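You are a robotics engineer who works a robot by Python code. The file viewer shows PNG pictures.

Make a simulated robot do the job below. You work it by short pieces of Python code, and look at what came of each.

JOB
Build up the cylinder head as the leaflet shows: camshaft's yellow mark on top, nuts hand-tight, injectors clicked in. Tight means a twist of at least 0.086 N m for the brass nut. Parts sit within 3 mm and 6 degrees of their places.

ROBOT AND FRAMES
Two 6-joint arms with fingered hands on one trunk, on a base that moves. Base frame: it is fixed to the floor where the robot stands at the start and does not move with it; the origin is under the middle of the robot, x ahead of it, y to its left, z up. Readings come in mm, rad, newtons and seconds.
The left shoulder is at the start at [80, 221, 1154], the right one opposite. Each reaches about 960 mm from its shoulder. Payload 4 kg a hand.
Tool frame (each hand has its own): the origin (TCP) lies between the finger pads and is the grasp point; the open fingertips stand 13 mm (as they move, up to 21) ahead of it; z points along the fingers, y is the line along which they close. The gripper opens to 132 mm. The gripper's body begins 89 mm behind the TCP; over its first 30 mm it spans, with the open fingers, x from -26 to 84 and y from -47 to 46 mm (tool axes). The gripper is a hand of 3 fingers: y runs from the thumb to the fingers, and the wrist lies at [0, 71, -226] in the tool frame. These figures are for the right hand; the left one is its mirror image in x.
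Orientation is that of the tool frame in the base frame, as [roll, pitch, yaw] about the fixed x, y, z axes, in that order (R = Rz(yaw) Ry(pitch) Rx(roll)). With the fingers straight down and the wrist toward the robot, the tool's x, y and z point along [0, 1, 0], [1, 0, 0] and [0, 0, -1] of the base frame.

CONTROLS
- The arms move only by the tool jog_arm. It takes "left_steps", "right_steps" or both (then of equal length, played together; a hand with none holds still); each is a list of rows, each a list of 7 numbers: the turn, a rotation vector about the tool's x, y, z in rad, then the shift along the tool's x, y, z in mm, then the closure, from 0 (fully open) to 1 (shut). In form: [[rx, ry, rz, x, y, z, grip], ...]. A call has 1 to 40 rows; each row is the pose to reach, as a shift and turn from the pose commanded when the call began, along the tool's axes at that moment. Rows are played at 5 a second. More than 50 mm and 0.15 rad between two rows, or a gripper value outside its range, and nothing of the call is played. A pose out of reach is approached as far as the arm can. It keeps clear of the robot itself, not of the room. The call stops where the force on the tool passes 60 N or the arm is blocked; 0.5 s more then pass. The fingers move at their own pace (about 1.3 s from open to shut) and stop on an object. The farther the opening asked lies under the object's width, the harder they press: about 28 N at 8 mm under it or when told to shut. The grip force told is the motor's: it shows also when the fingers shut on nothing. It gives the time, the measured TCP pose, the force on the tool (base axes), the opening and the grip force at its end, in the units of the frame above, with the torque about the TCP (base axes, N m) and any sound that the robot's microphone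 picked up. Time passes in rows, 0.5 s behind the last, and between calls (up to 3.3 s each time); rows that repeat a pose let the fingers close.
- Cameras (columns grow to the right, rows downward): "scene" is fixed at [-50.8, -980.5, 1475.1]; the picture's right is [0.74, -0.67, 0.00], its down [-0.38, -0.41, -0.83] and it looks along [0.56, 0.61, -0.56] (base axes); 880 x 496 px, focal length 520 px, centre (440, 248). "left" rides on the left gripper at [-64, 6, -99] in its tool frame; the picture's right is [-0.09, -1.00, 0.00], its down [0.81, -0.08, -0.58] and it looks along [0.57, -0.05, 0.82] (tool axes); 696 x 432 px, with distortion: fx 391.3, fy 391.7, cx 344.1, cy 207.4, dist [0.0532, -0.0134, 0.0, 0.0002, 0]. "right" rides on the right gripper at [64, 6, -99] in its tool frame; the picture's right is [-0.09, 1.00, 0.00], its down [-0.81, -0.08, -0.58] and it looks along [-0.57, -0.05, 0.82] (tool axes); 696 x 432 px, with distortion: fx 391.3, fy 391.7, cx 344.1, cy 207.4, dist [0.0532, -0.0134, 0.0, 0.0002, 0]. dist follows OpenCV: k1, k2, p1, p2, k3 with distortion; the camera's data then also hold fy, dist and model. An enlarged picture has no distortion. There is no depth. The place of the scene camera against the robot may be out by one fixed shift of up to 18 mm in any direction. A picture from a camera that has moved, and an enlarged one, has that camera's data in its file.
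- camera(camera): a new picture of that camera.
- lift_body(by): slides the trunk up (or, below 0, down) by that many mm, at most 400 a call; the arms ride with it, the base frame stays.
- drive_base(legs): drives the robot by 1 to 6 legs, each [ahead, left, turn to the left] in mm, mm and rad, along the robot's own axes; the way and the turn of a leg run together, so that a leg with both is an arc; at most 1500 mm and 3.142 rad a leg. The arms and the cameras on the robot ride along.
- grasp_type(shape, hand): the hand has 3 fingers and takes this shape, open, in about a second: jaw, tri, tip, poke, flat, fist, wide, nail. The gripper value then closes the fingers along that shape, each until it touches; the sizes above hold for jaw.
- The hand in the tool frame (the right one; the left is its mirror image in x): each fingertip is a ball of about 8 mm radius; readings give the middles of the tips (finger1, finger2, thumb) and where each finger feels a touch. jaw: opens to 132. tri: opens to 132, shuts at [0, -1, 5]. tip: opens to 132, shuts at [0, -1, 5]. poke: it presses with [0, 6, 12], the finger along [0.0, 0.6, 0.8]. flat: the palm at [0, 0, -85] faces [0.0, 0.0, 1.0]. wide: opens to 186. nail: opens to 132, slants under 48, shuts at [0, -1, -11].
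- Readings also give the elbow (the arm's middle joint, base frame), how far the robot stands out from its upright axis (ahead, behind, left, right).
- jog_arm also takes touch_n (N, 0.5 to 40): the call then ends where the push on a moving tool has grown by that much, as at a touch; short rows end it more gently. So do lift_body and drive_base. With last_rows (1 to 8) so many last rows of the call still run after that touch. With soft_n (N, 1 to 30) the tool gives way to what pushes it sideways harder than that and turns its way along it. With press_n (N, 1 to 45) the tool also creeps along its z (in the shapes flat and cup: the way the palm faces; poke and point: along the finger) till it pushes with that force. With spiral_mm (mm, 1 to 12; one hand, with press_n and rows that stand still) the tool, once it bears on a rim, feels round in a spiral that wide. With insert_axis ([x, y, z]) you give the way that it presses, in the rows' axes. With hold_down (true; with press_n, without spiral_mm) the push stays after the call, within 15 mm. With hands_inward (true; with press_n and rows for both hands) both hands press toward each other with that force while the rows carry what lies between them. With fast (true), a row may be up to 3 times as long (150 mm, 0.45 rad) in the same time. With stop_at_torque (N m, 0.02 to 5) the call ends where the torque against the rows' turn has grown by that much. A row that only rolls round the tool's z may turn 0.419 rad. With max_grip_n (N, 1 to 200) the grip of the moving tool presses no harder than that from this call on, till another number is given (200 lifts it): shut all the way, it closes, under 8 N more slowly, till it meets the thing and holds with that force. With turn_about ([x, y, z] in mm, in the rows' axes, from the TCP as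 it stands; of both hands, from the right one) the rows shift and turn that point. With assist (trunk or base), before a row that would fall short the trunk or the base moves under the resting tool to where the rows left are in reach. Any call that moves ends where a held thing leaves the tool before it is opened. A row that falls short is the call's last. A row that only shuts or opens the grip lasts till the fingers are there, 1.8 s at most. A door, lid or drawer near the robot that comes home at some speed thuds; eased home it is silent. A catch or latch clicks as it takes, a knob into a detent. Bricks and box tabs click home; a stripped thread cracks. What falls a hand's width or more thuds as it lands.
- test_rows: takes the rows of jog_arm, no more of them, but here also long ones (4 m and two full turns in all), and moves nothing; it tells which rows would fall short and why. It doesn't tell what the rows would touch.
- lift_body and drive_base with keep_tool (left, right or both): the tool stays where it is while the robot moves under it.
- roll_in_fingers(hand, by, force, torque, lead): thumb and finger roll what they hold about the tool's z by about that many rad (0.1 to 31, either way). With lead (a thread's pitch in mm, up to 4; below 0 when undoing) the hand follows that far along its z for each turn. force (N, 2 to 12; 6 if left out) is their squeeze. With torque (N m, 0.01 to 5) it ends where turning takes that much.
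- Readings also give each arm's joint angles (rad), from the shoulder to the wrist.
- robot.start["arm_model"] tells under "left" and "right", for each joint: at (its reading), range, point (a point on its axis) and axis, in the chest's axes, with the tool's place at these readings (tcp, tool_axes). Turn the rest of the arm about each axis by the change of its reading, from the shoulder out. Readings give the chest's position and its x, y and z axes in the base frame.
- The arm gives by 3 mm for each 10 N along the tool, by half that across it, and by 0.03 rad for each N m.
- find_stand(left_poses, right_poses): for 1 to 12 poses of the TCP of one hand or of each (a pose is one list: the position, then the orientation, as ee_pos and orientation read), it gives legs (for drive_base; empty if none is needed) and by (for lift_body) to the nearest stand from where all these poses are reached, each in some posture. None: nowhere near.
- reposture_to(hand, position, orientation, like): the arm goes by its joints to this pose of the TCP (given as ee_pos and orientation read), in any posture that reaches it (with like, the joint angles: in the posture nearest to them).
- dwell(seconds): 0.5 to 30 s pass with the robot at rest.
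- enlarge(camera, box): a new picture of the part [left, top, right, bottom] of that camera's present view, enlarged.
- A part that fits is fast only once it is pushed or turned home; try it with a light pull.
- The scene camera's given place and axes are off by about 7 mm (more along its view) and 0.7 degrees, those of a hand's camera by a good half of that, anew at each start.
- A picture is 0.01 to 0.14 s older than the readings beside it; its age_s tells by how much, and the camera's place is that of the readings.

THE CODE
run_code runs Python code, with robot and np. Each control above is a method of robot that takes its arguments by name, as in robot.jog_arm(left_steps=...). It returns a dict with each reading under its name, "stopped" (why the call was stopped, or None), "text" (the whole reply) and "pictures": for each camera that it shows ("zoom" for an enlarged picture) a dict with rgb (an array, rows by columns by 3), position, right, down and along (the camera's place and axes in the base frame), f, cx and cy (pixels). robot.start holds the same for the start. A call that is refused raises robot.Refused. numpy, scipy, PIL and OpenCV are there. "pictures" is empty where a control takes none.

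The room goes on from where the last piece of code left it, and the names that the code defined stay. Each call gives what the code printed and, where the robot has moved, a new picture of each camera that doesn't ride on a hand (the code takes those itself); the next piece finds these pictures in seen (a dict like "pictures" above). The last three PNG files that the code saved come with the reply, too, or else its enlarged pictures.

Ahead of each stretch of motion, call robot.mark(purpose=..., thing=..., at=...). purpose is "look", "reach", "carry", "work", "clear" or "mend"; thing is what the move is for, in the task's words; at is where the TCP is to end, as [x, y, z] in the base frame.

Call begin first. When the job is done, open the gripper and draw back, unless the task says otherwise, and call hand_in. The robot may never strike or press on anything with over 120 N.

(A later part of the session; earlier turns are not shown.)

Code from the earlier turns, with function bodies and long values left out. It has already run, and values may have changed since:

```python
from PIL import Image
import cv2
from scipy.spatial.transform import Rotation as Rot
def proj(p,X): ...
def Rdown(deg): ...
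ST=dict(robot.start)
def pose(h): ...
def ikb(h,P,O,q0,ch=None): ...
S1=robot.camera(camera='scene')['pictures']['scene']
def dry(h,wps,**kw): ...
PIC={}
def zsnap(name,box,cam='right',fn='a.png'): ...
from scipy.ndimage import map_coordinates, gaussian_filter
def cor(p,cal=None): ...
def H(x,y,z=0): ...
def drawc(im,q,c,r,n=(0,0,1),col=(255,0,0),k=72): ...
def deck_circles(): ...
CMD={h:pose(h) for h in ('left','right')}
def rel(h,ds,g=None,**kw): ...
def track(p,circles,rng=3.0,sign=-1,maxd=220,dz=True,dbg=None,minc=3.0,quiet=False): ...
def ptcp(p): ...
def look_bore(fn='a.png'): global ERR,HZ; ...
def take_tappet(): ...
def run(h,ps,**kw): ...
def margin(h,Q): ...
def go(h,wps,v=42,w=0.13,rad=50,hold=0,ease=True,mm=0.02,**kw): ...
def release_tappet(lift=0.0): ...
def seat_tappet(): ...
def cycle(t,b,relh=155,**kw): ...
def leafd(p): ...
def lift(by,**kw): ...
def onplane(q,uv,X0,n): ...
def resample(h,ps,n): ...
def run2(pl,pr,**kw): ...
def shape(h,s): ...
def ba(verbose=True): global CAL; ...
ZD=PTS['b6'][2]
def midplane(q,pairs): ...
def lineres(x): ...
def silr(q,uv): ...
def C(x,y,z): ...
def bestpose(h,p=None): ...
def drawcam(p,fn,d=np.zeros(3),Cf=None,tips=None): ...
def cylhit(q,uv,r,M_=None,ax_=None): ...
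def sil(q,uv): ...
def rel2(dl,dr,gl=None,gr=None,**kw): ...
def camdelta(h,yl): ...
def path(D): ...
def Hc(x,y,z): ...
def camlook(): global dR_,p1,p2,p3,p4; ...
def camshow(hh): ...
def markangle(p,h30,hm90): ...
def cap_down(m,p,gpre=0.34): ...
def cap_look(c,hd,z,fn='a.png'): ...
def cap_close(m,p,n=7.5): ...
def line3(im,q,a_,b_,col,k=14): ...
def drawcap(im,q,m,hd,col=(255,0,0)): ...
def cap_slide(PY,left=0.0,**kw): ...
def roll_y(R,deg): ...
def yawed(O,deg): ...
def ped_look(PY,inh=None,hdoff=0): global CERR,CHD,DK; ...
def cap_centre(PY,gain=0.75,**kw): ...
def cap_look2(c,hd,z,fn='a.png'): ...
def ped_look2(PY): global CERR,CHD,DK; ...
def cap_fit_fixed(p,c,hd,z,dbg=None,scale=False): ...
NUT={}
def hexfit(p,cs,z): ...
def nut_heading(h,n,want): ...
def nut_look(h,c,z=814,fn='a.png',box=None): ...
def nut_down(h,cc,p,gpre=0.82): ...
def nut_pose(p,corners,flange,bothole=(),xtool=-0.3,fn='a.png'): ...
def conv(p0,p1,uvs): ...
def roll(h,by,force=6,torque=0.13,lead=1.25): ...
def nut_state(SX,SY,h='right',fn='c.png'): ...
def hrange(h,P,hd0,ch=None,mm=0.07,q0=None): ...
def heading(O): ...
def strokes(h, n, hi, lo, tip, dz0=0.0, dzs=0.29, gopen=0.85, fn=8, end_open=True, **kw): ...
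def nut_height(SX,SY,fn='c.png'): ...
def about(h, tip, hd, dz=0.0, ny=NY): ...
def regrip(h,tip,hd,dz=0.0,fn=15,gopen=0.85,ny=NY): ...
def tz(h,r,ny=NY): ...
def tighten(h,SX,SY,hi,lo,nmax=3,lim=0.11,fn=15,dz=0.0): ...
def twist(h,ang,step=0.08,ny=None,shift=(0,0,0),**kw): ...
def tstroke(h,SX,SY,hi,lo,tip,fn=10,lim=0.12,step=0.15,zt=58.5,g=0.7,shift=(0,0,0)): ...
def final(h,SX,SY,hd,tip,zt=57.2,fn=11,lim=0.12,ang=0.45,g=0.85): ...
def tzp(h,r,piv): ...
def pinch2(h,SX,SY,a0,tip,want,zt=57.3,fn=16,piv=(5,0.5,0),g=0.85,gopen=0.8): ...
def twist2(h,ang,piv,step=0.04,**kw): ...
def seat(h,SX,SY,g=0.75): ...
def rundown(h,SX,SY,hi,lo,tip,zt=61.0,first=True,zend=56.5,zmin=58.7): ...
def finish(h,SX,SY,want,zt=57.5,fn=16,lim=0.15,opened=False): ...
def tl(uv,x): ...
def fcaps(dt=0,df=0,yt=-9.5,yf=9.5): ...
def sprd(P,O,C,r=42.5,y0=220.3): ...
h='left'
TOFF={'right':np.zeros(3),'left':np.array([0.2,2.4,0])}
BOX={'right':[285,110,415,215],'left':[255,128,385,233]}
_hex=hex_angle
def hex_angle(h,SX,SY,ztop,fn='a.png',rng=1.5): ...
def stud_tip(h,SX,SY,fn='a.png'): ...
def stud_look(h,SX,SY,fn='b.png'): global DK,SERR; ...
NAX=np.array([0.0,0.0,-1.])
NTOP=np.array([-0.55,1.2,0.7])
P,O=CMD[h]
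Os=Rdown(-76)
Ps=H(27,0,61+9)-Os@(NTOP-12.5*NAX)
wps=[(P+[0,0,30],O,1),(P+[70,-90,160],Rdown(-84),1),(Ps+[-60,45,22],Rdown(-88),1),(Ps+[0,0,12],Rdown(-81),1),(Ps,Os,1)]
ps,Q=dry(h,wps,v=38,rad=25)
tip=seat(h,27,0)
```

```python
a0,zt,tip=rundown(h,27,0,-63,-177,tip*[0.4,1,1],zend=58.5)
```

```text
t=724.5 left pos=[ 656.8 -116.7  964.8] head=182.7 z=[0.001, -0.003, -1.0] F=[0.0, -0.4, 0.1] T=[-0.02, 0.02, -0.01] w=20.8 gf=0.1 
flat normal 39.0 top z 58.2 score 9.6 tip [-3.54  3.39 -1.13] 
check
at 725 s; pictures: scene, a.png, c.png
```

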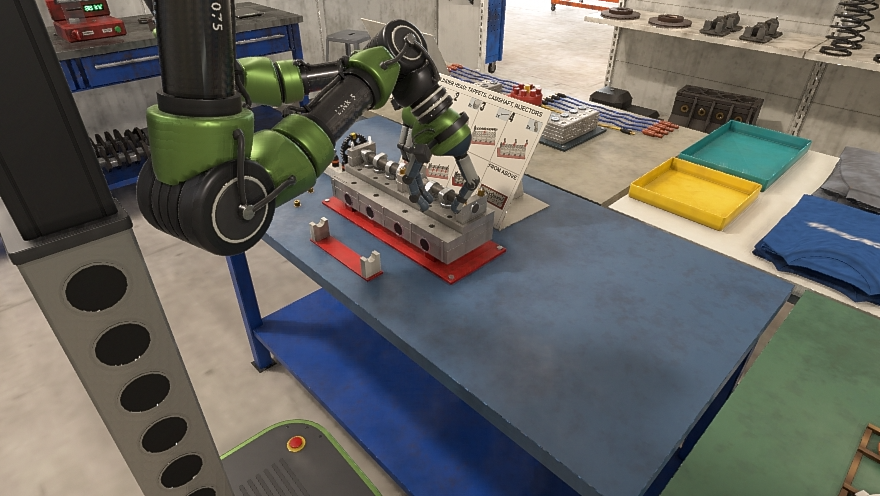

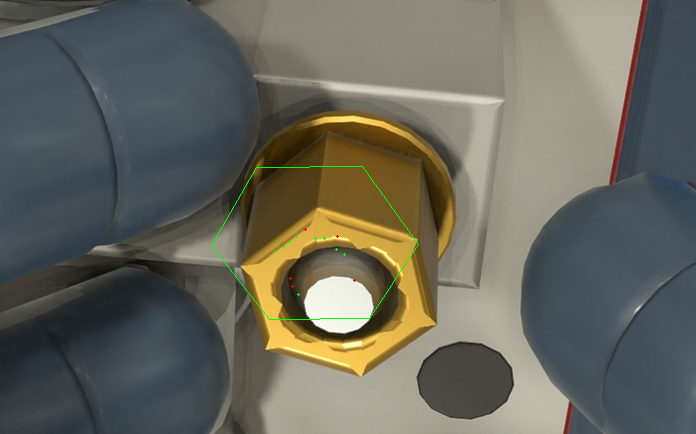

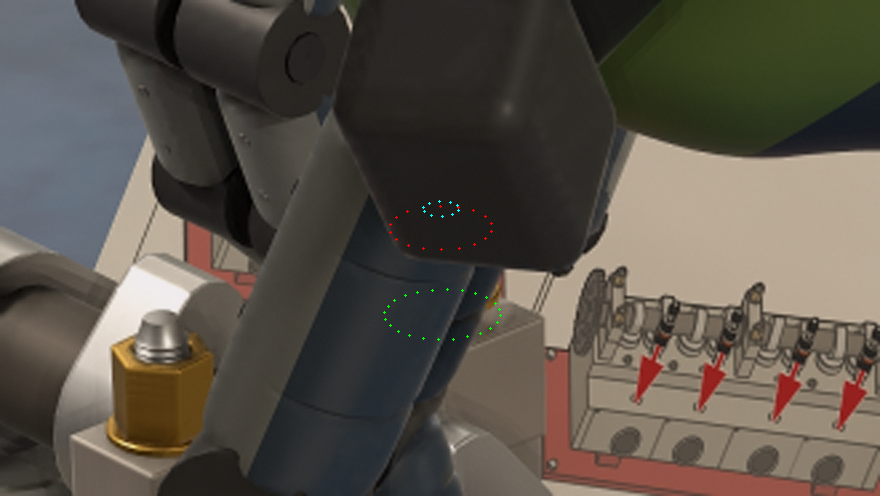

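```python
def find_tip(p,SX,SY,dbg=None):
    q=cor(p); rgb=p['rgb'].astype(float); g=gaussian_filter(rgb[...,2]*0.6+rgb[...,1]*0.4,1.2); X=H(SX,SY,61); u0=proj(q,X)
    J=np.array([proj(q,X+[1,0,0])-u0,proj(q,X+[0,1,0])-u0]).T; th=np.linspace(0,2*np.pi,24,endpoint=False); E=np.array([np.cos(th),np.sin(th)])
    a=np.arange(-6.5,6.6,0.2); G=np.array(np.meshgrid(a,a)).reshape(2,-1)
    def s_(r): uv=u0[:,None,None]+np.einsum('ij,jab->iab',J,G[:,:,None]+r*E[:,None,:]); return map_coordinates(g,uv[::-1],order=1,mode='nearest')
    vi,vo,vc=s_(2.25),s_(2.9),s_(1.2); dd=vi-vo; sc=np.maximum(np.clip(dd,-25,25).mean(1),0.7*np.clip(-dd,-25,25).mean(1))-1.0*np.c_[vi,vc].std(1)
    k=sc.argmax(); d0=np.array([*G[:,k],0]); sg=1 if np.clip(dd[k],-25,25).mean()>0 else -1
    d=track(p,[(X+d0,2.55)],rng=0.8,sign=sg,dz=False,quiet=True,minc=0.8,dbg=dbg)
    return d0+(0 if d is None or np.linalg.norm(d)>0.8 else d),sc[k]
def hex_angle(h,SX,SY,ztop,fn='a.png',rng=1.5):
    p=zsnap('hx',BOX[h],h,None); q=cor(p); rgb=p['rgb'].astype(float); yel=gaussian_filter(rgb[...,0]-rgb[...,2],1.0); im=p['rgb'].copy(); d,ts=find_tip(p,SX,SY,im)
    c=H(SX,SY,ztop)+d; best=[]; R=np.array([q['right'],q['down'],q['along']]); pos=np.array(q['position'])
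    def pj(X): C=(X-pos)@R.T; return np.c_[q['f']*C[:,0]/C[:,2]+q['cx'],q['f']*C[:,1]/C[:,2]+q['cy']]
    def samp(im_,X): uv=pj(X); return map_coordinates(im_,[uv[:,1],uv[:,0]],order=1,mode='nearest')
    T=np.tile([-3,-1.5,0,1.5,3],6)
    for dz in np.arange(-rng,rng+.1,0.1):
      for a0 in np.arange(0,60,1.):
        A=np.repeat(np.radians(a0+60*np.arange(6)),5); n=np.c_[np.cos(A),np.sin(A),0*A]; t=np.c_[-np.sin(A),np.cos(A),0*A]; B=c+[0,0,dz]+t*T[:,None]
        best.append((np.mean(np.clip(samp(yel,B+n*6.25)-samp(yel,B+n*6.7),-10,80)),a0,dz))
    v,a0,dz=max(best); A=np.radians(a0+30+60*np.arange(6)); cv2.polylines(im,[np.round(pj(c+[0,0,dz]+7.5*np.c_[np.cos(A),np.sin(A),0*A])).astype(np.int32)],True,(0,255,0),1)
    if fn: Image.fromarray(im).save(fn)
    P,O=ptcp(p); t=O.T@(H(SX,SY,61)+d-P)+TOFF[h]; print('flat normal',a0,'top z',round(ztop+dz,1),'score',round(v,1),round(ts,1),'tip',t,'d',d); return a0,ztop+dz,t
def stud_tip(h,SX,SY,fn='a.png'):
    p=zsnap('n3z',BOX[h],h,None); dbg=p['rgb'].copy(); d,ts=find_tip(p,SX,SY,dbg)
    P,O=ptcp(p); t=O.T@(H(SX,SY,61)+d-P)+TOFF[h]; Image.fromarray(dbg).save(fn); print('stud tip in tool',t,'d',d,round(ts,1)); return t
a0,zt,tip=hex_angle(h,27,0,59.8); print(ptcp(PIC['hx'])[0],pose(h)[0],CMD[h][0])
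```

```text
flat normal 19.0 top z 59.6 score 60.0 14.9 tip [-0.17  3.68 -1.13] d [ 3.08 -0.84 -0.  ]
[ 657.95 -116.82  962.86] [ 656.8 -116.7  964.8] [ 657.07 -116.63  964.5 ]
at 725 s; pictures: a.png
```

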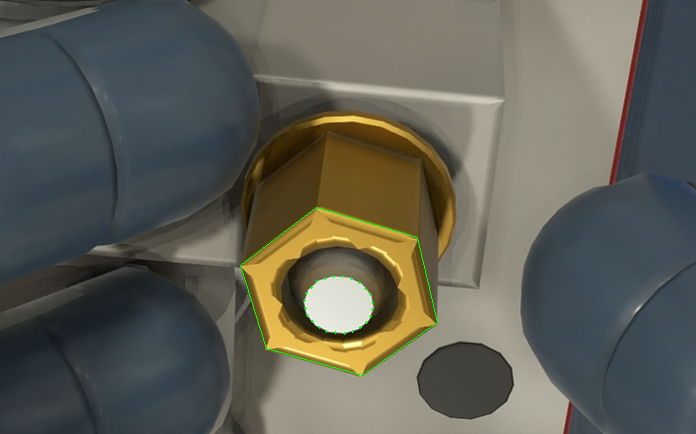

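```python
def fixz(h,t):
    cam=np.array([64 if h=='right' else -64,6,-99.]); zc=0.75*(CMD[h][0][2]-ZD-61)+0.25*t[2]; return t+(t-cam)*(zc-t[2])/(t[2]-cam[2])
_hex2=hex_angle; _tip2=stud_tip
def hex_angle(h,*a,**k):
    a0,z,t=_hex2(h,*a,**k); return a0,z,fixz(h,t)
def stud_tip(h,*a,**k): return fixz(h,_tip2(h,*a,**k))
tip=fixz(h,tip); print(tip)
a0,zt,tip=rundown(h,27,0,-63,-177,tip,zt=zt,first=False,zend=56.4)
```

```text
[0.64 3.65 0.1 ]
t=734.8 left pos=[ 657.5 -117.3  963.5] head=183.2 z=[0.006, 0.004, -1.0] F=[0.8, 0.8, 0.9] T=[0.0, -0.02, -0.02] w=20.1 gf=0.0 
flat normal 20.0 top z 58.7 score 60.8 20.1 tip [-0.92  3.94 -0.99] d [ 2.41 -1.75 -0.  ]
t=745.0 left pos=[ 658.2 -116.4  963.4] head=183.1 z=[-0.002, 0.003, -1.0] F=[0.0, 0.3, -0.9] T=[0.0, 0.0, -0.02] w=21.0 gf=0.0 
flat normal 40.0 top z 57.7 score 48.8 18.8 tip [-0.94  4.76 -1.63] d [ 2.68 -2.33 -0.  ]
t=756.2 left pos=[ 658.2 -116.   962.2] head=183.0 z=[0.005, -0.002, -1.0] F=[0.7, 0.7, 0.4] T=[0.0, 0.0, 0.0] w=19.0 gf=0.0 
flat normal 10.0 top z 57.2 score 61.8 18.8 tip [ 0.56  4.04 -2.23] d [ 3.17 -2.2  -0.  ]
t=766.9 left pos=[ 657.5 -115.6  961.3] head=182.6 z=[0.003, 0.005, -1.0] F=[-0.7, -0.2, -0.8] T=[0.01, -0.03, 0.0] w=20.1 gf=0.1 
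flat normal 29.0 top z 56.2 score 59.5 18.0 tip [ 0.53  2.47 -3.5 ] d [ 2.49 -2.01 -0.  ]
at 767 s; pictures: scene, a.png, c.png
```

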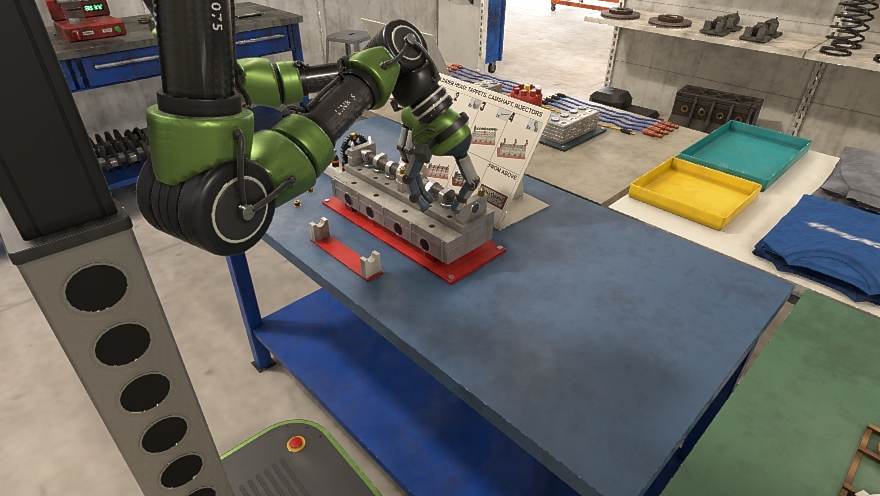

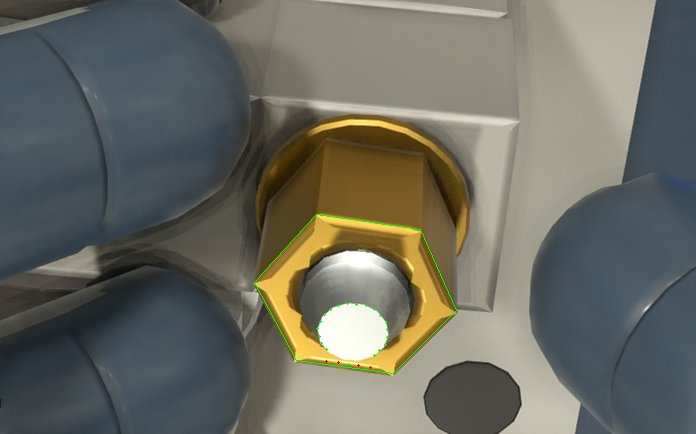

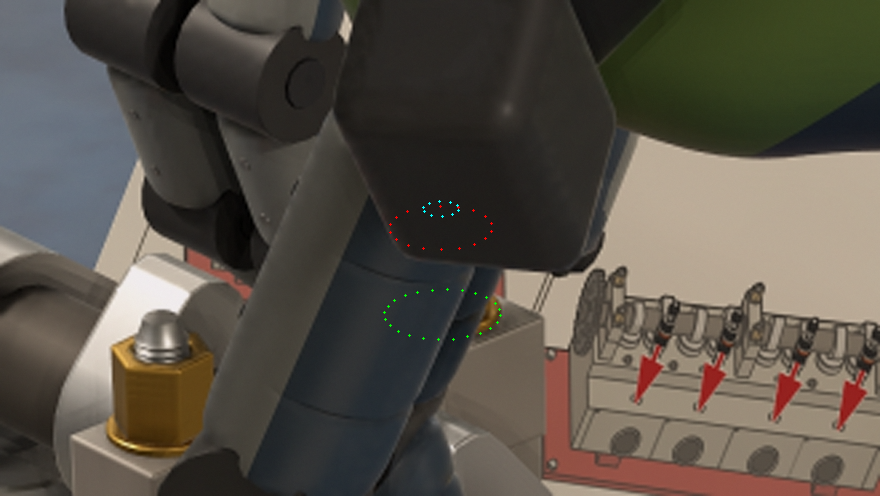

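```python
r=tstroke(h,27,0,-86,-177,tip,fn=8,lim=0.06,step=0.14,zt=58.5,g=0.5)
tip=stud_tip(h,27,0)
if not r.get('stopped'):
    r=tstroke(h,27,0,-62,-177,tip,fn=8,lim=0.06,step=0.14,zt=58.5,g=0.2)
    tip=stud_tip(h,27,0)
```

```text
t=769.7 left pos=[ 653.1 -112.1  960.5] head=274.2 z=[-0.003, 0.001, -1.0] F=[-0.65, -0.66, 0.98] T=[-0.05, 0.01, 0.0] w=4.4 gf=8.1 
    {'left_touch': [[-7.5, 7.8, 10.7], [6.4, 7.4, 6.7], [-0.5, -2.0, 4.1]]}
t=772.6 left pos=[ 658.3 -116.1  961.1] head=183.0 z=[0.001, 0.003, -1.0] F=[2.3, 1.6, 0.0] T=[0.0, 0.05, 0.0] w=3.1 gf=8.0 
    {'left_touch': [[-6.3, 8.3, 11.3], [5.9, 9.2, 9.0], [0.4, -1.5, 4.1]]}
  Tz before 0.002 after 0.005 [[-12.5, 10.3, 5.7], [11.7, 10.4, 4.9], [-0.1, -8.3, 4.4]]
stud tip in tool [ 1.78  4.51 -2.25] d [ 2.11 -3.66  0.  ] 21.8
t=776.4 left pos=[ 650.6 -112.8  959.1] head=298.1 z=[-0.006, -0.006, -1.0] F=[-0.88, 0.3, 0.24] T=[-0.01, 0.02, 0.0] w=6.4 gf=5.9 
    {'left_touch': [[-6.0, 4.7, 4.4], [5.4, 10.8, 4.2], [1.1, -1.8, 4.4]]}
t=780.0 left pos=[ 658.2 -114.5  960.3] head=183.3 z=[0.005, -0.003, -1.0] F=[2.9, 3.7, -0.8] T=[0.06, -0.02, 0.0] w=4.2 gf=7.5 
    {'left_touch': [[-6.5, 5.0, 8.9], [5.7, 8.8, 3.9], [0.1, -2.2, 4.6]]}
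  Tz before 0.002 after 0.012 [[-11.3, 7.8, 4.5], [11.6, 11.7, 4.2], [-0.1, -8.3, 4.4]]
stud tip in tool [ 1.61  4.39 -3.6 ] d [ 3.06 -2.27  0.  ] 18.9
at 780 s; pictures: scene, a.png
```

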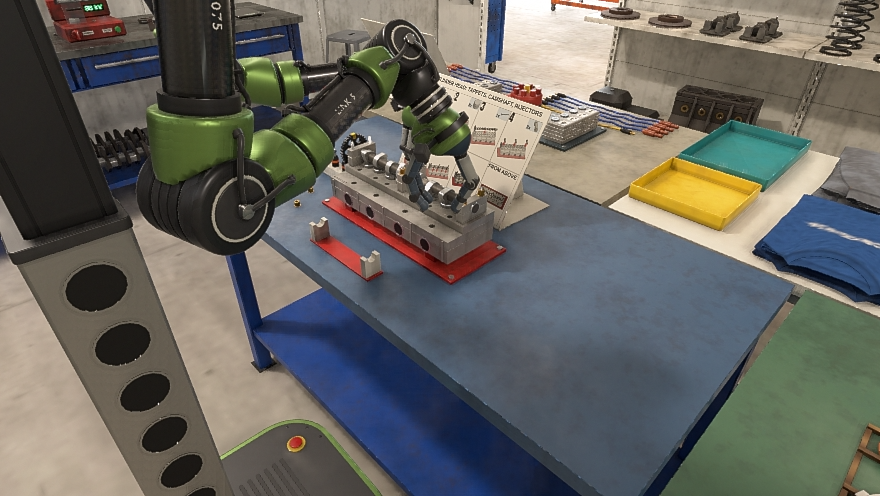

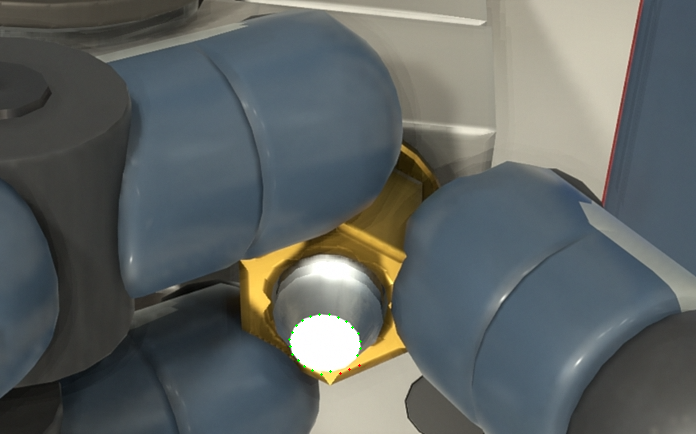

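```python
r=tstroke(h,27,0,-62,-177,tip,fn=8,lim=0.06,step=0.13,zt=58.5,g=0.3,shift=(-1.5,-1.5,0))
tip=stud_tip(h,27,0)
```

```text
t=784.6 left pos=[ 650.3 -115.   961.3] head=297.8 z=[-0.002, 0.002, -1.0] F=[-0.64, 0.26, 0.01] T=[0.0, -0.01, 0.0] w=4.9 gf=4.5 
    {'left_touch': [[-6.2, 4.0, 4.1], [6.1, 8.8, 5.2], [0.7, -2.8, 4.2]]}
t=787.5 left pos=[ 655.8 -113.6  961.8] head=225.7 z=[-0.007, 0.006, -1.0] F=[-0.4, 4.6, 0.2] T=[0.05, 0.01, 0.06] w=3.9 gf=8.2 STOP: stopped in row 11 (left hand): the torque grew by the amount asked; the commanded pose is now the measured one
    {'left_touch': [[-6.2, 4.8, 3.9], [6.7, 8.0, 4.8], [1.8, -3.2, 4.1]]}
  Tz before 0.002 after 0.072 [[-12.0, 6.7, 3.7], [11.9, 13.1, 4.9], [-0.7, -10.5, 3.8]]
stud tip in tool [ 1.63  3.29 -2.66] d [ 2.71 -0.26 -0.  ] 19.3
at 787 s; pictures: scene, a.png
```

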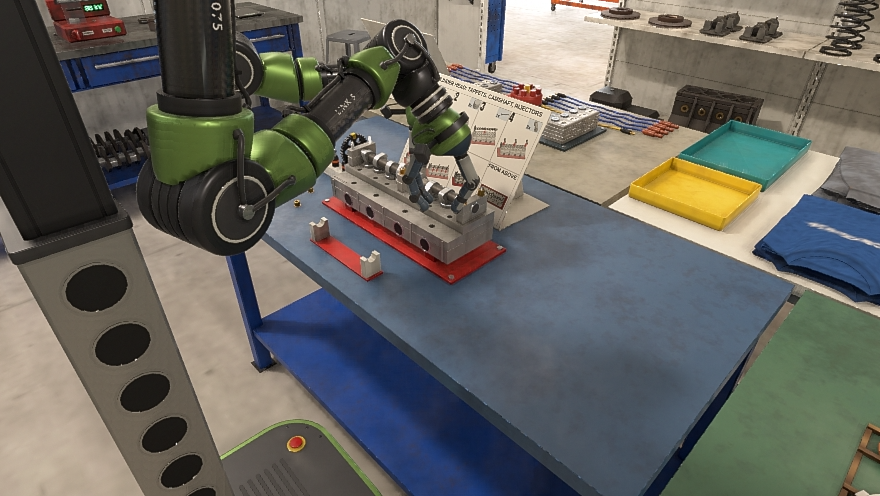

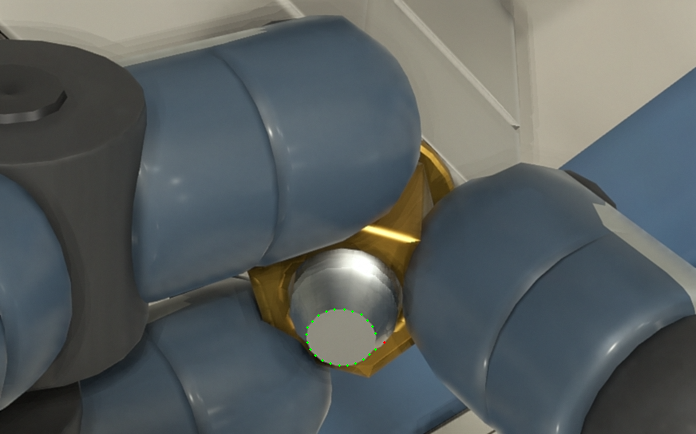

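```python
tip,r=finish(h,27,0,-108,zt=57.6)
```

```text
t=789.5 left pos=[ 654.6 -113.6  961.7] head=225.7 z=[-0.007, 0.003, -1.0] F=[0.37, 0.74, -0.35] T=[-0.01, -0.01, 0.01] w=25.6 gf=0.0 
flat normal 3.0 top z 56.0 score 44.5 17.5 tip [ 1.59  2.71 -2.1 ] d [ 3.12 -1.24 -0.  ]
t=790.8 left pos=[ 649.9 -115.9  959.8] head=282.0 z=[-0.001, 0.005, -1.0] F=[0.2, 0.0, 0.3] T=[0.02, 0.0, -0.02] w=25.5 gf=0.0 
flat normal 4.0 top z 55.7 score 31.7 17.6 tip [ 5.43  1.82 -2.71] d [ 1.52 -0.11 -0.  ]
t=792.4 left pos=[ 650.2 -115.   959.8] head=281.8 z=[-0.002, 0.004, -1.0] F=[-0.09, 0.66, 0.25] T=[-0.03, -0.01, 0.0] w=3.8 gf=15.8 
    {'left_touch': [None, [10.0, 9.2, 7.1], [1.8, -2.5, 3.1]]}
[[-12.3, 0.9, 1.0], [12.7, 13.2, 4.7], [-0.2, -9.1, 3.3]]
Tz0 -0.004
t=796.4 left pos=[ 651.1 -111.3  960.1] head=260.0 z=[0.007, -0.002, -1.0] F=[2.1, 3.1, 0.3] T=[-0.07, -0.04, 0.14] w=3.1 gf=15.8 STOP: stopped in row 10 (left hand): the torque grew by the amount asked; the commanded pose is now the measured one
    {'left_touch': [None, [7.5, 10.1, 9.0], [1.4, -4.6, 3.8]]}
Tz 0.119 [[-12.0, -0.7, 1.1], [12.7, 13.2, 4.7], [-0.3, -9.4, 4.3]]
at 796 s; pictures: scene, a.png, b.png, c.png
```

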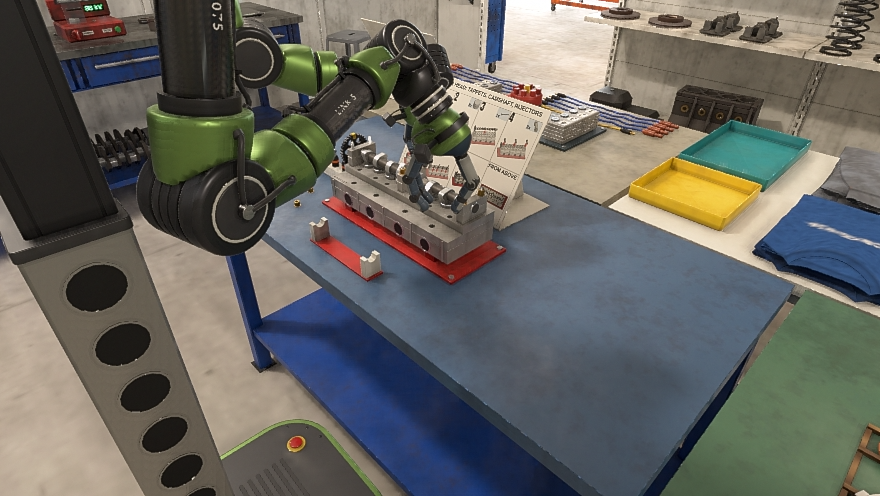

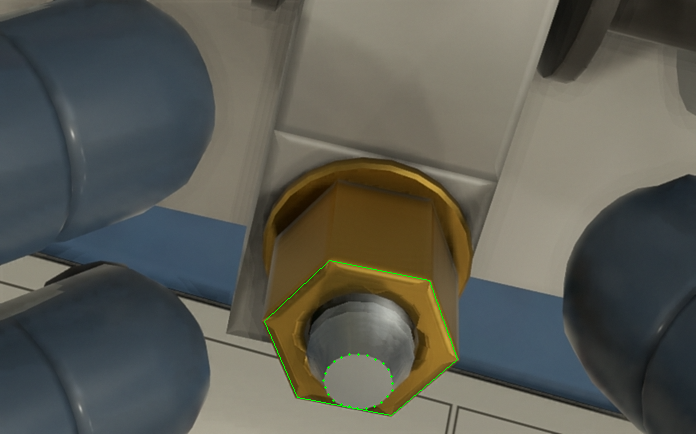

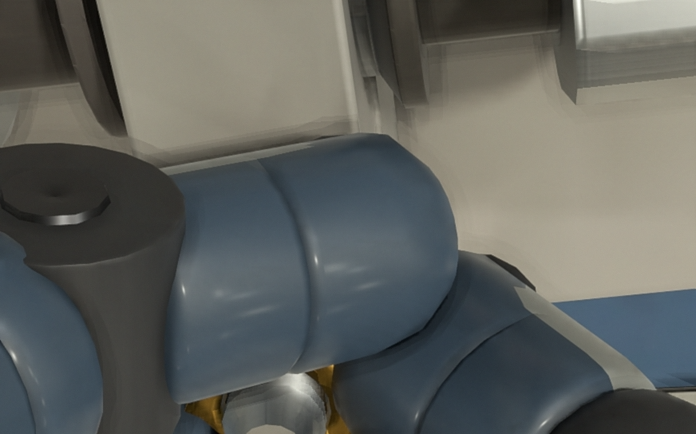

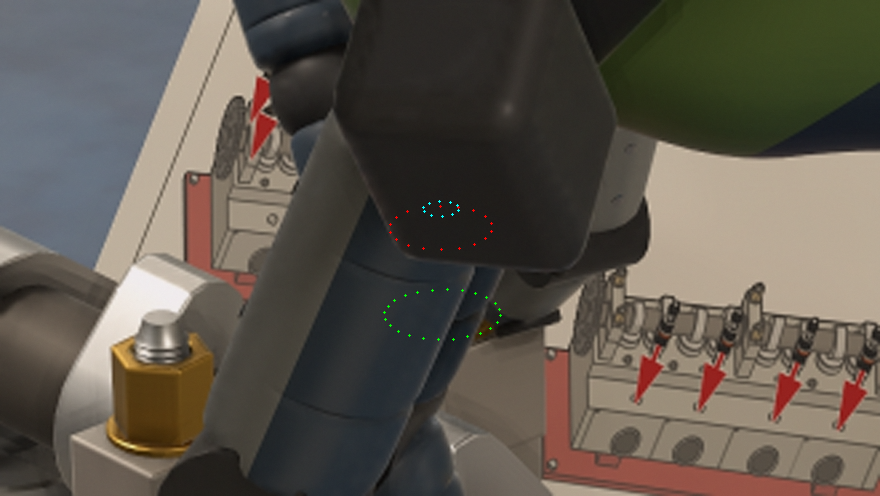

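```python
robot.mark(purpose='clear',thing='brass nut',at=H(27,0,62).tolist())
r=rel(h,[[0,0,0],[0,0,3]],[0.8,0.8])
a0,zt,tip=hex_angle(h,27,0,55.7,'b.png')
P,O=CMD[h]; hd=nut_heading(h,'n6',-95); On=Rdown(hd); c=NUT['n6'][0]; NT=np.array([0.0,0.8,1.3]); Pn=c-On@NT
wps=[(P+[0,0,30],O,0.8),(P+[-110,110,45],Rdown(-104),0.78),(Pn+[15,-15,110],On,0.76),(Pn+[0,0,25],On,0.75)]
ps,Q=dry(h,wps,v=42,rad=25); print(hd,margin(h,Q))
robot.mark(purpose='reach',thing='brass nut',at=(Pn+[0,0,25]).tolist())
r=go(h,wps,v=42,rad=25)
cc,p=nut_look(h,c)
```

```text
t=798.1 left pos=[ 650.4 -113.6  963.8] head=259.7 z=[0.004, -0.0, -1.0] F=[-0.5, 0.1, 0.0] T=[-0.01, -0.03, 0.0] w=27.5 gf=0.1 
flat normal 3.0 top z 55.5 score 35.2 20.0 tip [5.04 2.61 0.56] d [ 1.42  0.29 -0.  ]
left rows 12 ikerr 0.0 qmin [-0.36 -0.16  1.2  -0.74 -1.72 -1.75] qmax [ 0.28  0.37  1.78 -0.68 -1.11 -1.43] low elbow [ 150.   -6. 1206.]
{'table': (27, 'fing', 11), 'head': (46, 'fing', 7), 'ped1': (46, 'thumb', 5), 'ped2': (2, 'fing', 0), 'cam': (16, 'fing', 0), 'spr': (55, 'thumb', 5)}
-93.96942616293848 [1.51 0.99 0.79 2.13 0.29 1.25]
t=800.9 left pos=[453.2 151.4 839.3] head=266.2 z=[0.002, 0.0, -1.0] F=[0.2, 0.2, 0.3] T=[0.01, 0.0, -0.01] w=32.4 gf=0.0 
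nut [456.64 150.97 814.  ] r 4.26 0.02 in tool [ 2.33  0.09 25.25]
at 801 s; pictures: scene, b.png, a.png
```

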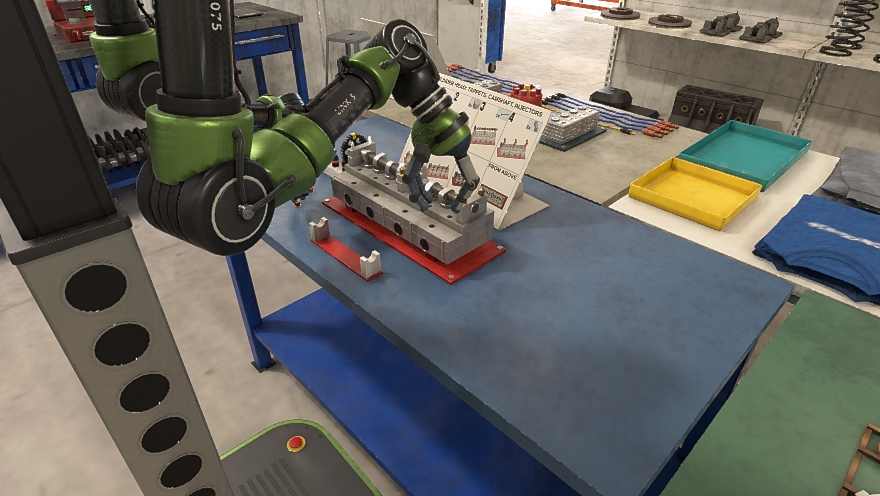

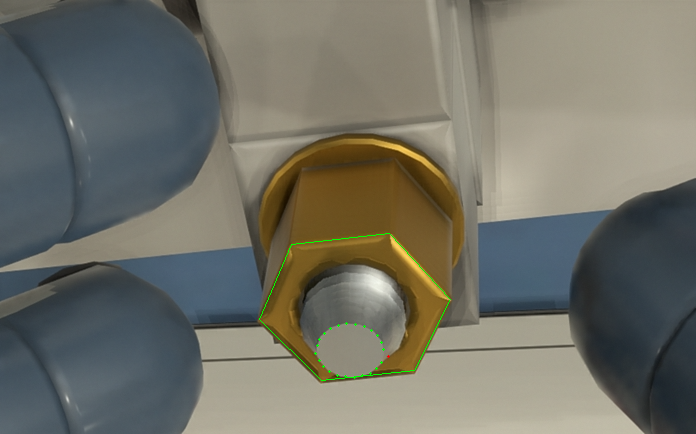

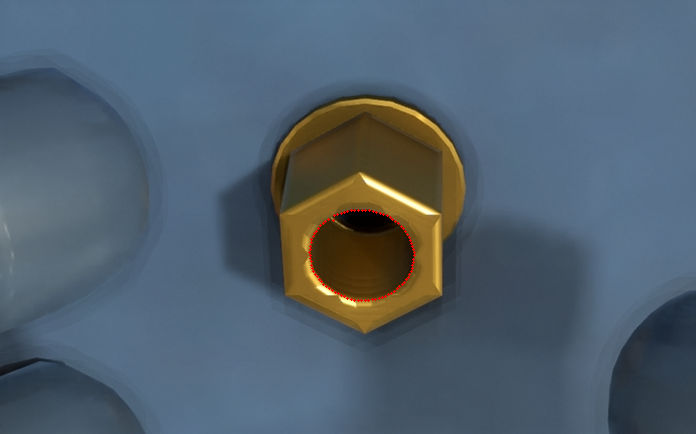

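```python
robot.mark(purpose='reach',thing='brass nut',at=(cc-On@NT).tolist())
nut_down(h,cc,p); cc,p=nut_look(h,cc)
```

```text
t=802.2 left pos=[456.6 152.4 816.9] head=266.1 z=[0.002, -0.001, -1.0] F=[-0.2, -0.4, 0.3] T=[0.05, 0.05, 0.05] w=22.0 gf=0.1 
nut [455.31 151.08 814.  ] r 4.23 0.02 in tool [-2.06  0.77  2.5 ]
at 802 s; pictures: scene, a.png
```

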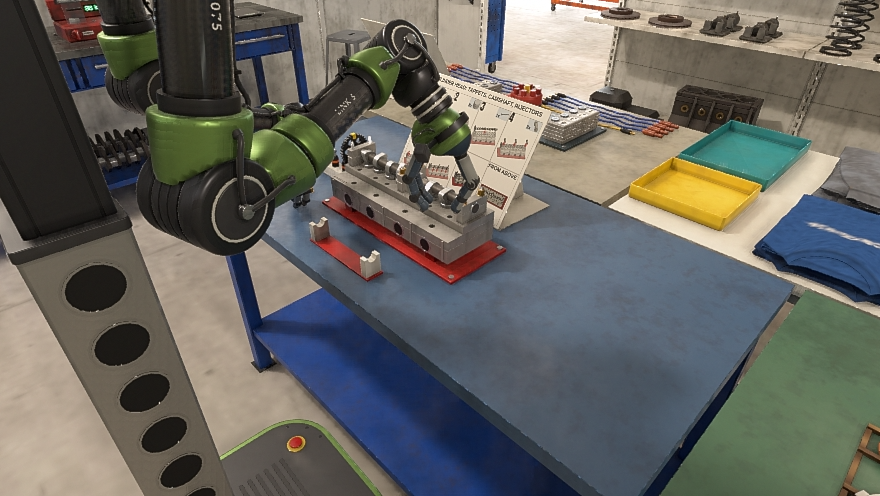

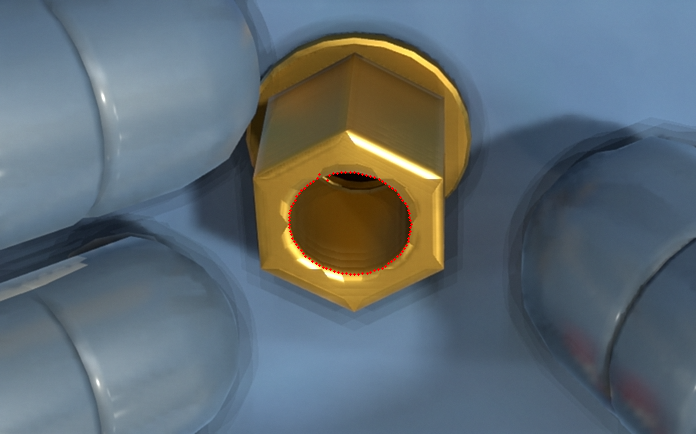

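```python
robot.mark(purpose='carry',thing='brass nut',at=H(27,192,83).tolist())
D=CMD[h][1]@np.array([-1.0,0,0])+[0,0,-1.8]
r=rel(h,[D,D,D],[0.86,1,1],max_grip_n=5); print(ST['left_fingertips'])
cc,p=nut_look(h,cc,box=BOX[h]); P,O=ptcp(p); NTOP=O.T@(cc-P)
def TL(deg): return Rot.from_rotvec((H(1,0)-H(0,0))*np.radians(deg)).as_matrix()
print((TL(5)@Rdown(-90))[:,2])
for SX in (27,-27):
  print('stud',SX,hrange(h,H(SX,192,83),-110),hrange(h,H(SX,192,60),-110))
  for tl_ in (0,4,6):
    out=[]
    for hd in range(-158,-40,12):
        O=TL(tl_)@Rdown(hd); P=H(SX,192,59.5-4)-O@[0,4,4]
        out.append(float(sprd(P,O,fcaps())[0]))
    print(tl_,out)
    q=np.array(ST['left_joint angles']); ms=[]
    for hd in range(-164,-36,8):
        O=TL(tl_)@Rdown(hd); q,e=ikb(h,H(SX,192,60),O,q); ms.append((hd,round(float(margin(h,q[None]).min()),2)))
    print('   ',[m for m in ms if m[1]<0.2])
```

```text
t=804.0 left pos=[455.6 152.2 815.9] head=266.1 z=[0.002, -0.001, -1.0] F=[-0.11, 0.19, 0.68] T=[-0.01, -0.01, 0.02] w=2.3 gf=3.7 
    {'left_touch': [[-5.8, 8.4, 4.5], [6.0, 7.6, 7.1], [0.6, -1.6, 3.6]]}
[[-12.1, 10.9, 5.0], [12.3, 9.2, 5.8], [-0.3, -8.4, 3.9]]
nut [455.97 147.41 814.  ] r 4.25 0.06 in tool [-0.74  2.44  1.25]
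[-0.    0.09 -1.  ]
stud 27 [-54, -158] [-42, -162]
0 [10.8, 12.9, 11.6, 8.8, 6.2, 3.8, 2.1, 1.1, 1.0, 1.7]
    [(-164, 0.03), (-52, 0.15), (-44, 0.1)]
4 [10.8, 12.9, 12.0, 9.5, 7.1, 5.0, 3.4, 2.5, 2.7, 3.6]
    [(-164, 0.07), (-52, 0.14), (-44, 0.09)]
6 [10.8, 12.9, 12.2, 9.8, 7.5, 5.5, 4.0, 3.3, 3.5, 4.5]
    [(-164, 0.1), (-60, 0.19), (-52, 0.13), (-44, 0.08)]
stud -27 [-62, -158] [-54, -158]
0 [11.3, 7.1, 3.5, 1.3, 1.0, 1.2, 2.5, 4.4, 6.8, 9.5]
    [(-164, 0.01), (-60, 0.14), (-52, 0.07), (-44, 0.01)]
4 [11.3, 8.6, 5.2, 3.3, 2.6, 2.7, 3.7, 5.4, 7.6, 10.1]
    [(-164, 0.06), (-60, 0.13), (-52, 0.07), (-44, 0.01)]
6 [11.4, 9.4, 6.1, 4.2, 3.3, 3.4, 4.3, 5.9, 8.0, 10.4]
    [(-164, 0.08), (-60, 0.13), (-52, 0.06), (-44, 0.0)]
at 804 s; pictures: scene, a.png
```

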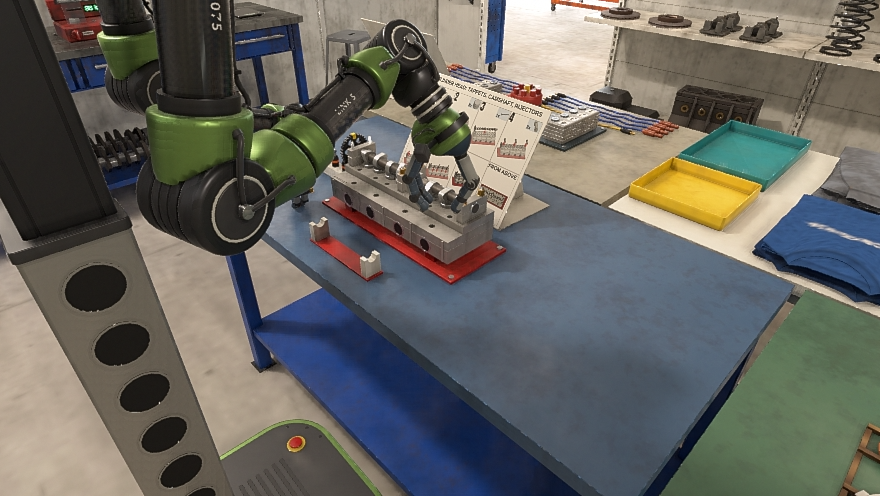

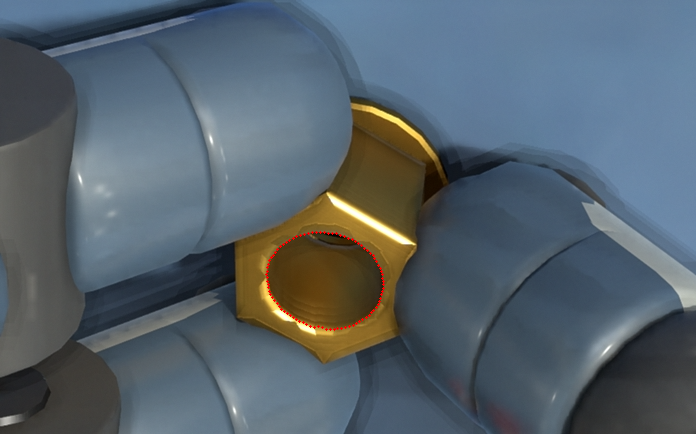

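```python
NTOP,NAX=nut_pose(p,[(237,240),(327,192),(416,244),(400,333),(324,363),(237,318)],[(352,98),(385,108),(415,128),(437,155),(447,180)],xtool=-0.6,fn='c.png')
P,O=CMD[h]; Os=Rdown(-100); Ps=H(27,192,61+9)-Os@(NTOP-12.5*NAX)
wps=[(P+[0,0,30],O,1),(P+[45,-20,160],Rdown(-97),1),(Ps+[-70,5,26],Os,1),(Ps+[0,0,14],Os,1),(Ps,Os,1)]
ps,Q=dry(h,wps,v=38,rad=25); print(margin(h,Q))
```

```text
top in tool [-0.65  2.46  0.97] bottom in tool [-0.5   2.   14.96] axis [-0.01 -0.03  1.  ] tilt 2.0 res 2.3
left rows 11 ikerr 0.0 qmin [ 0.02 -0.13  1.34 -0.75 -1.56 -1.87] qmax [ 0.28  0.27  1.75 -0.66 -1.09 -1.61] low elbow [ 154.   -6. 1207.]
{'table': (18, 'fing', 0), 'head': (49, 'fing', 3), 'ped1': (6, 'fing', 10), 'cam': (20, 'fing', 10), 'spr': (10, 'thumb', 10)}
[1.59 1.02 0.82 2.11 0.45 1.13]
at 804 s; pictures: c.png
```

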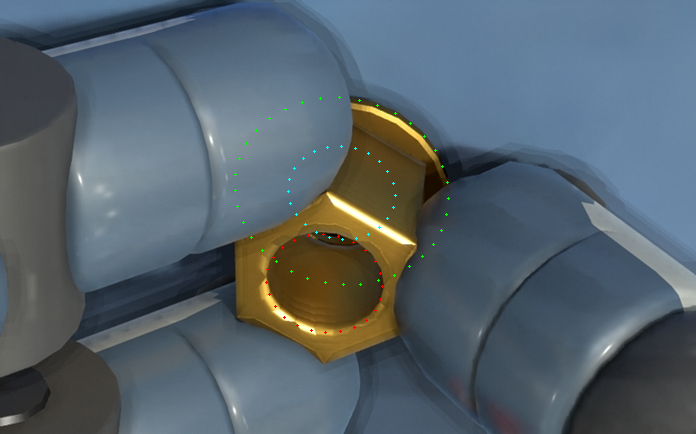

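```python
robot.mark(purpose='carry',thing='brass nut',at=Ps.tolist())
r=go(h,wps,v=38,rad=25)
p=zsnap('n',BOX[h],h,'a.png'); stud_look(h,27,192)
def sprview(fn='c.png'):
    uv=proj(cor(S1),H(0,205,55)); return zsnap('spr',[uv[0]-30,uv[1]-18,uv[0]+30,uv[1]+16],'scene',fn)
SPR0=PIC['spr']; sprview()
```

```text
t=806.8 left pos=[643.9  77.4 985.9] head=259.9 z=[-0.002, 0.003, -1.0] F=[-0.3, -0.2, -1.3] T=[0.0, 0.0, -0.01] w=2.1 gf=4.8 
    {'left_touch': [[-6.1, 8.0, 5.6], [6.2, 5.9, 5.7], [-0.6, -1.5, 3.4]]}
track [0.42 0.35 0.01] inliers 10 / 10
nut bottom rel. stud tip [-2.12 -1.82  6.67]
at 807 s; pictures: scene, a.png, b.png, c.png
```

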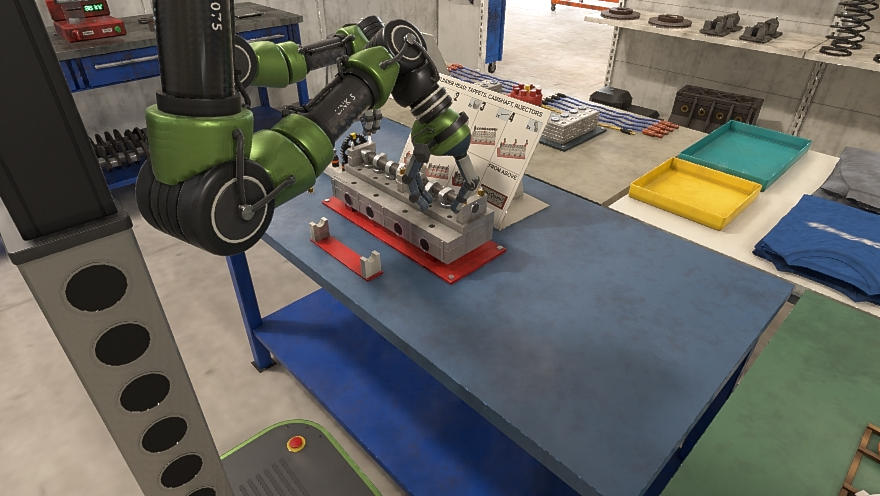

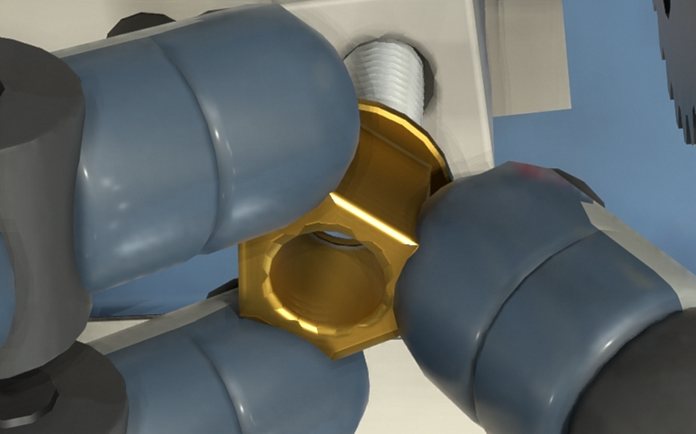

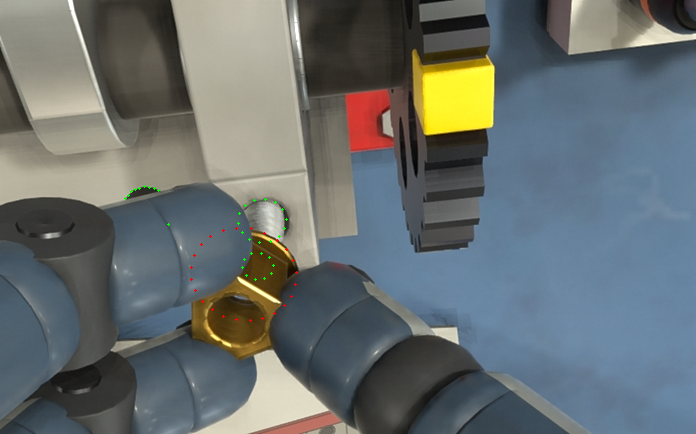

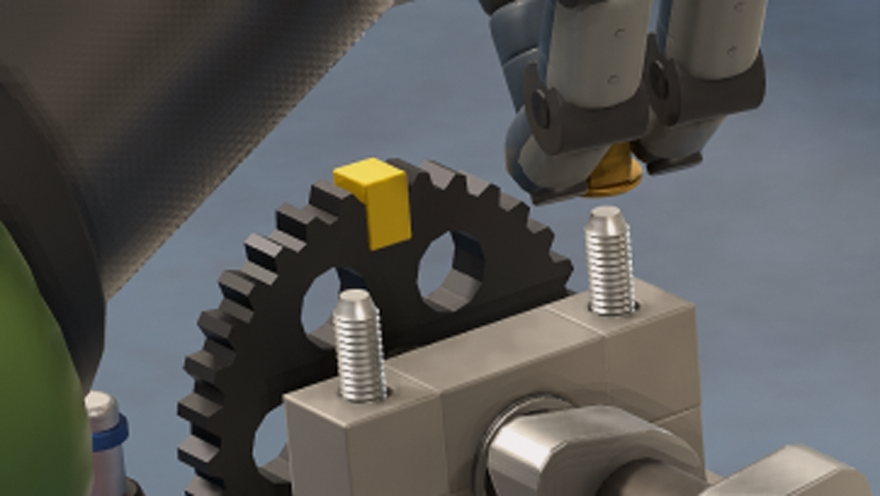

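```python
D=-(SERR)*[0.75,0.75,0]
r=rel(h,[D*0.6+[0,0,-1],D+[0,0,-2.5],D+[0,0,-3]])
stud_look(h,27,192); zsnap('n',[255,100,385,200],h,'a.png')
uv=proj(cor(S1),H(27,192,60)); zsnap('s',[uv[0]-14,uv[1]-9,uv[0]+14,uv[1]+7],'scene','c.png')
```

```text
t=807.6 left pos=[647.6  78.3 984. ] head=259.9 z=[-0.002, 0.003, -1.0] F=[0.8, 0.3, -0.2] T=[0.01, 0.02, -0.01] w=2.1 gf=5.2 
    {'left_touch': [[-5.6, 8.3, 6.0], [6.3, 6.0, 5.8], [0.6, -2.6, 3.4]]}
track [ 1.16 -0.55 -0.02] inliers 15 / 15
nut bottom rel. stud tip [ 1.57 -0.88  4.16]
at 808 s; pictures: scene, b.png, a.png, c.png
```

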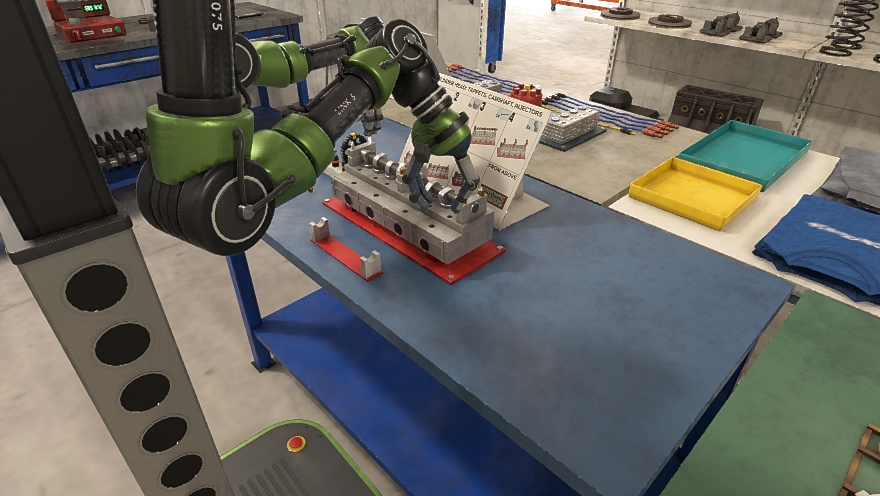

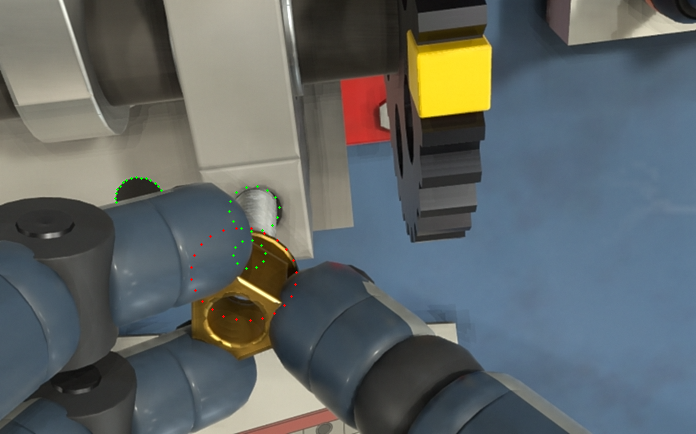

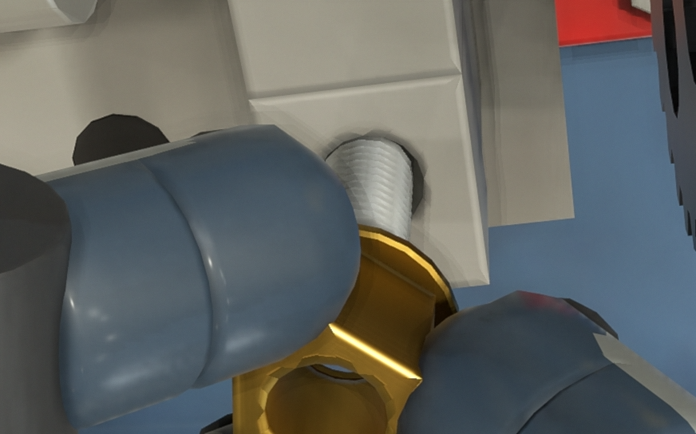

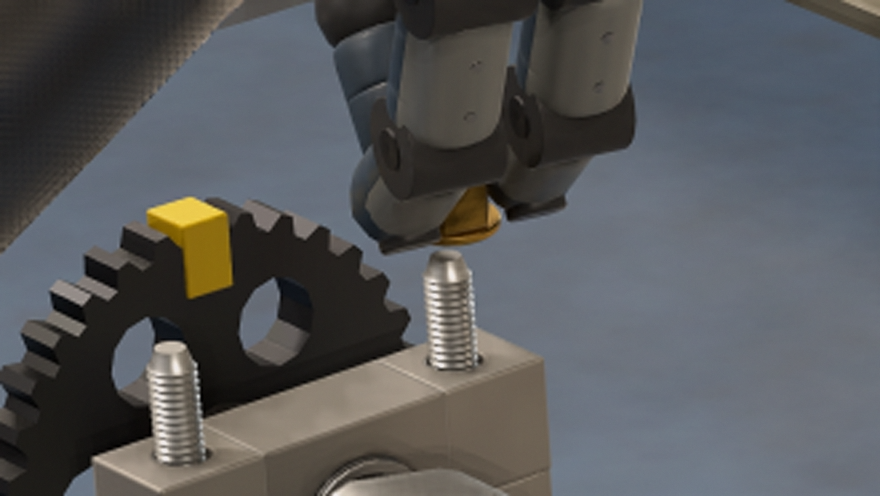

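```python
D=-(SERR)*[0.65,0.65,0]; L=SERR[2]+16.5
robot.mark(purpose='carry',thing='brass nut',at=H(27,192,61).tolist())
r=rel(h,[D+[0,0,-z] for z in [0.8]+list(np.arange(2.5,L-4,2.5))+[L-3.5,L-2,L-1,L]],touch_n=3.5)
tip=stud_tip(h,27,192); sprview()
```

```text
t=810.5 left pos=[646.7  79.4 965.2] head=259.9 z=[-0.002, 0.001, -1.0] F=[0.1, 0.1, -0.2] T=[-0.03, 0.01, 0.03] w=2.1 gf=5.1 STOP: stopped in row 11 (left hand): the force on the tool changed by as much as was asked; the commanded pose now lies on the row's line, as far along as the tool got
    {'left_touch': [[-6.0, 8.6, 9.6], [7.4, 5.6, 11.8], [0.6, -2.3, 3.7]]}
stud tip in tool [-0.6   4.32  1.07] d [ 1.01  0.16 -0.  ] 20.8
at 810 s; pictures: scene, a.png, c.png
```

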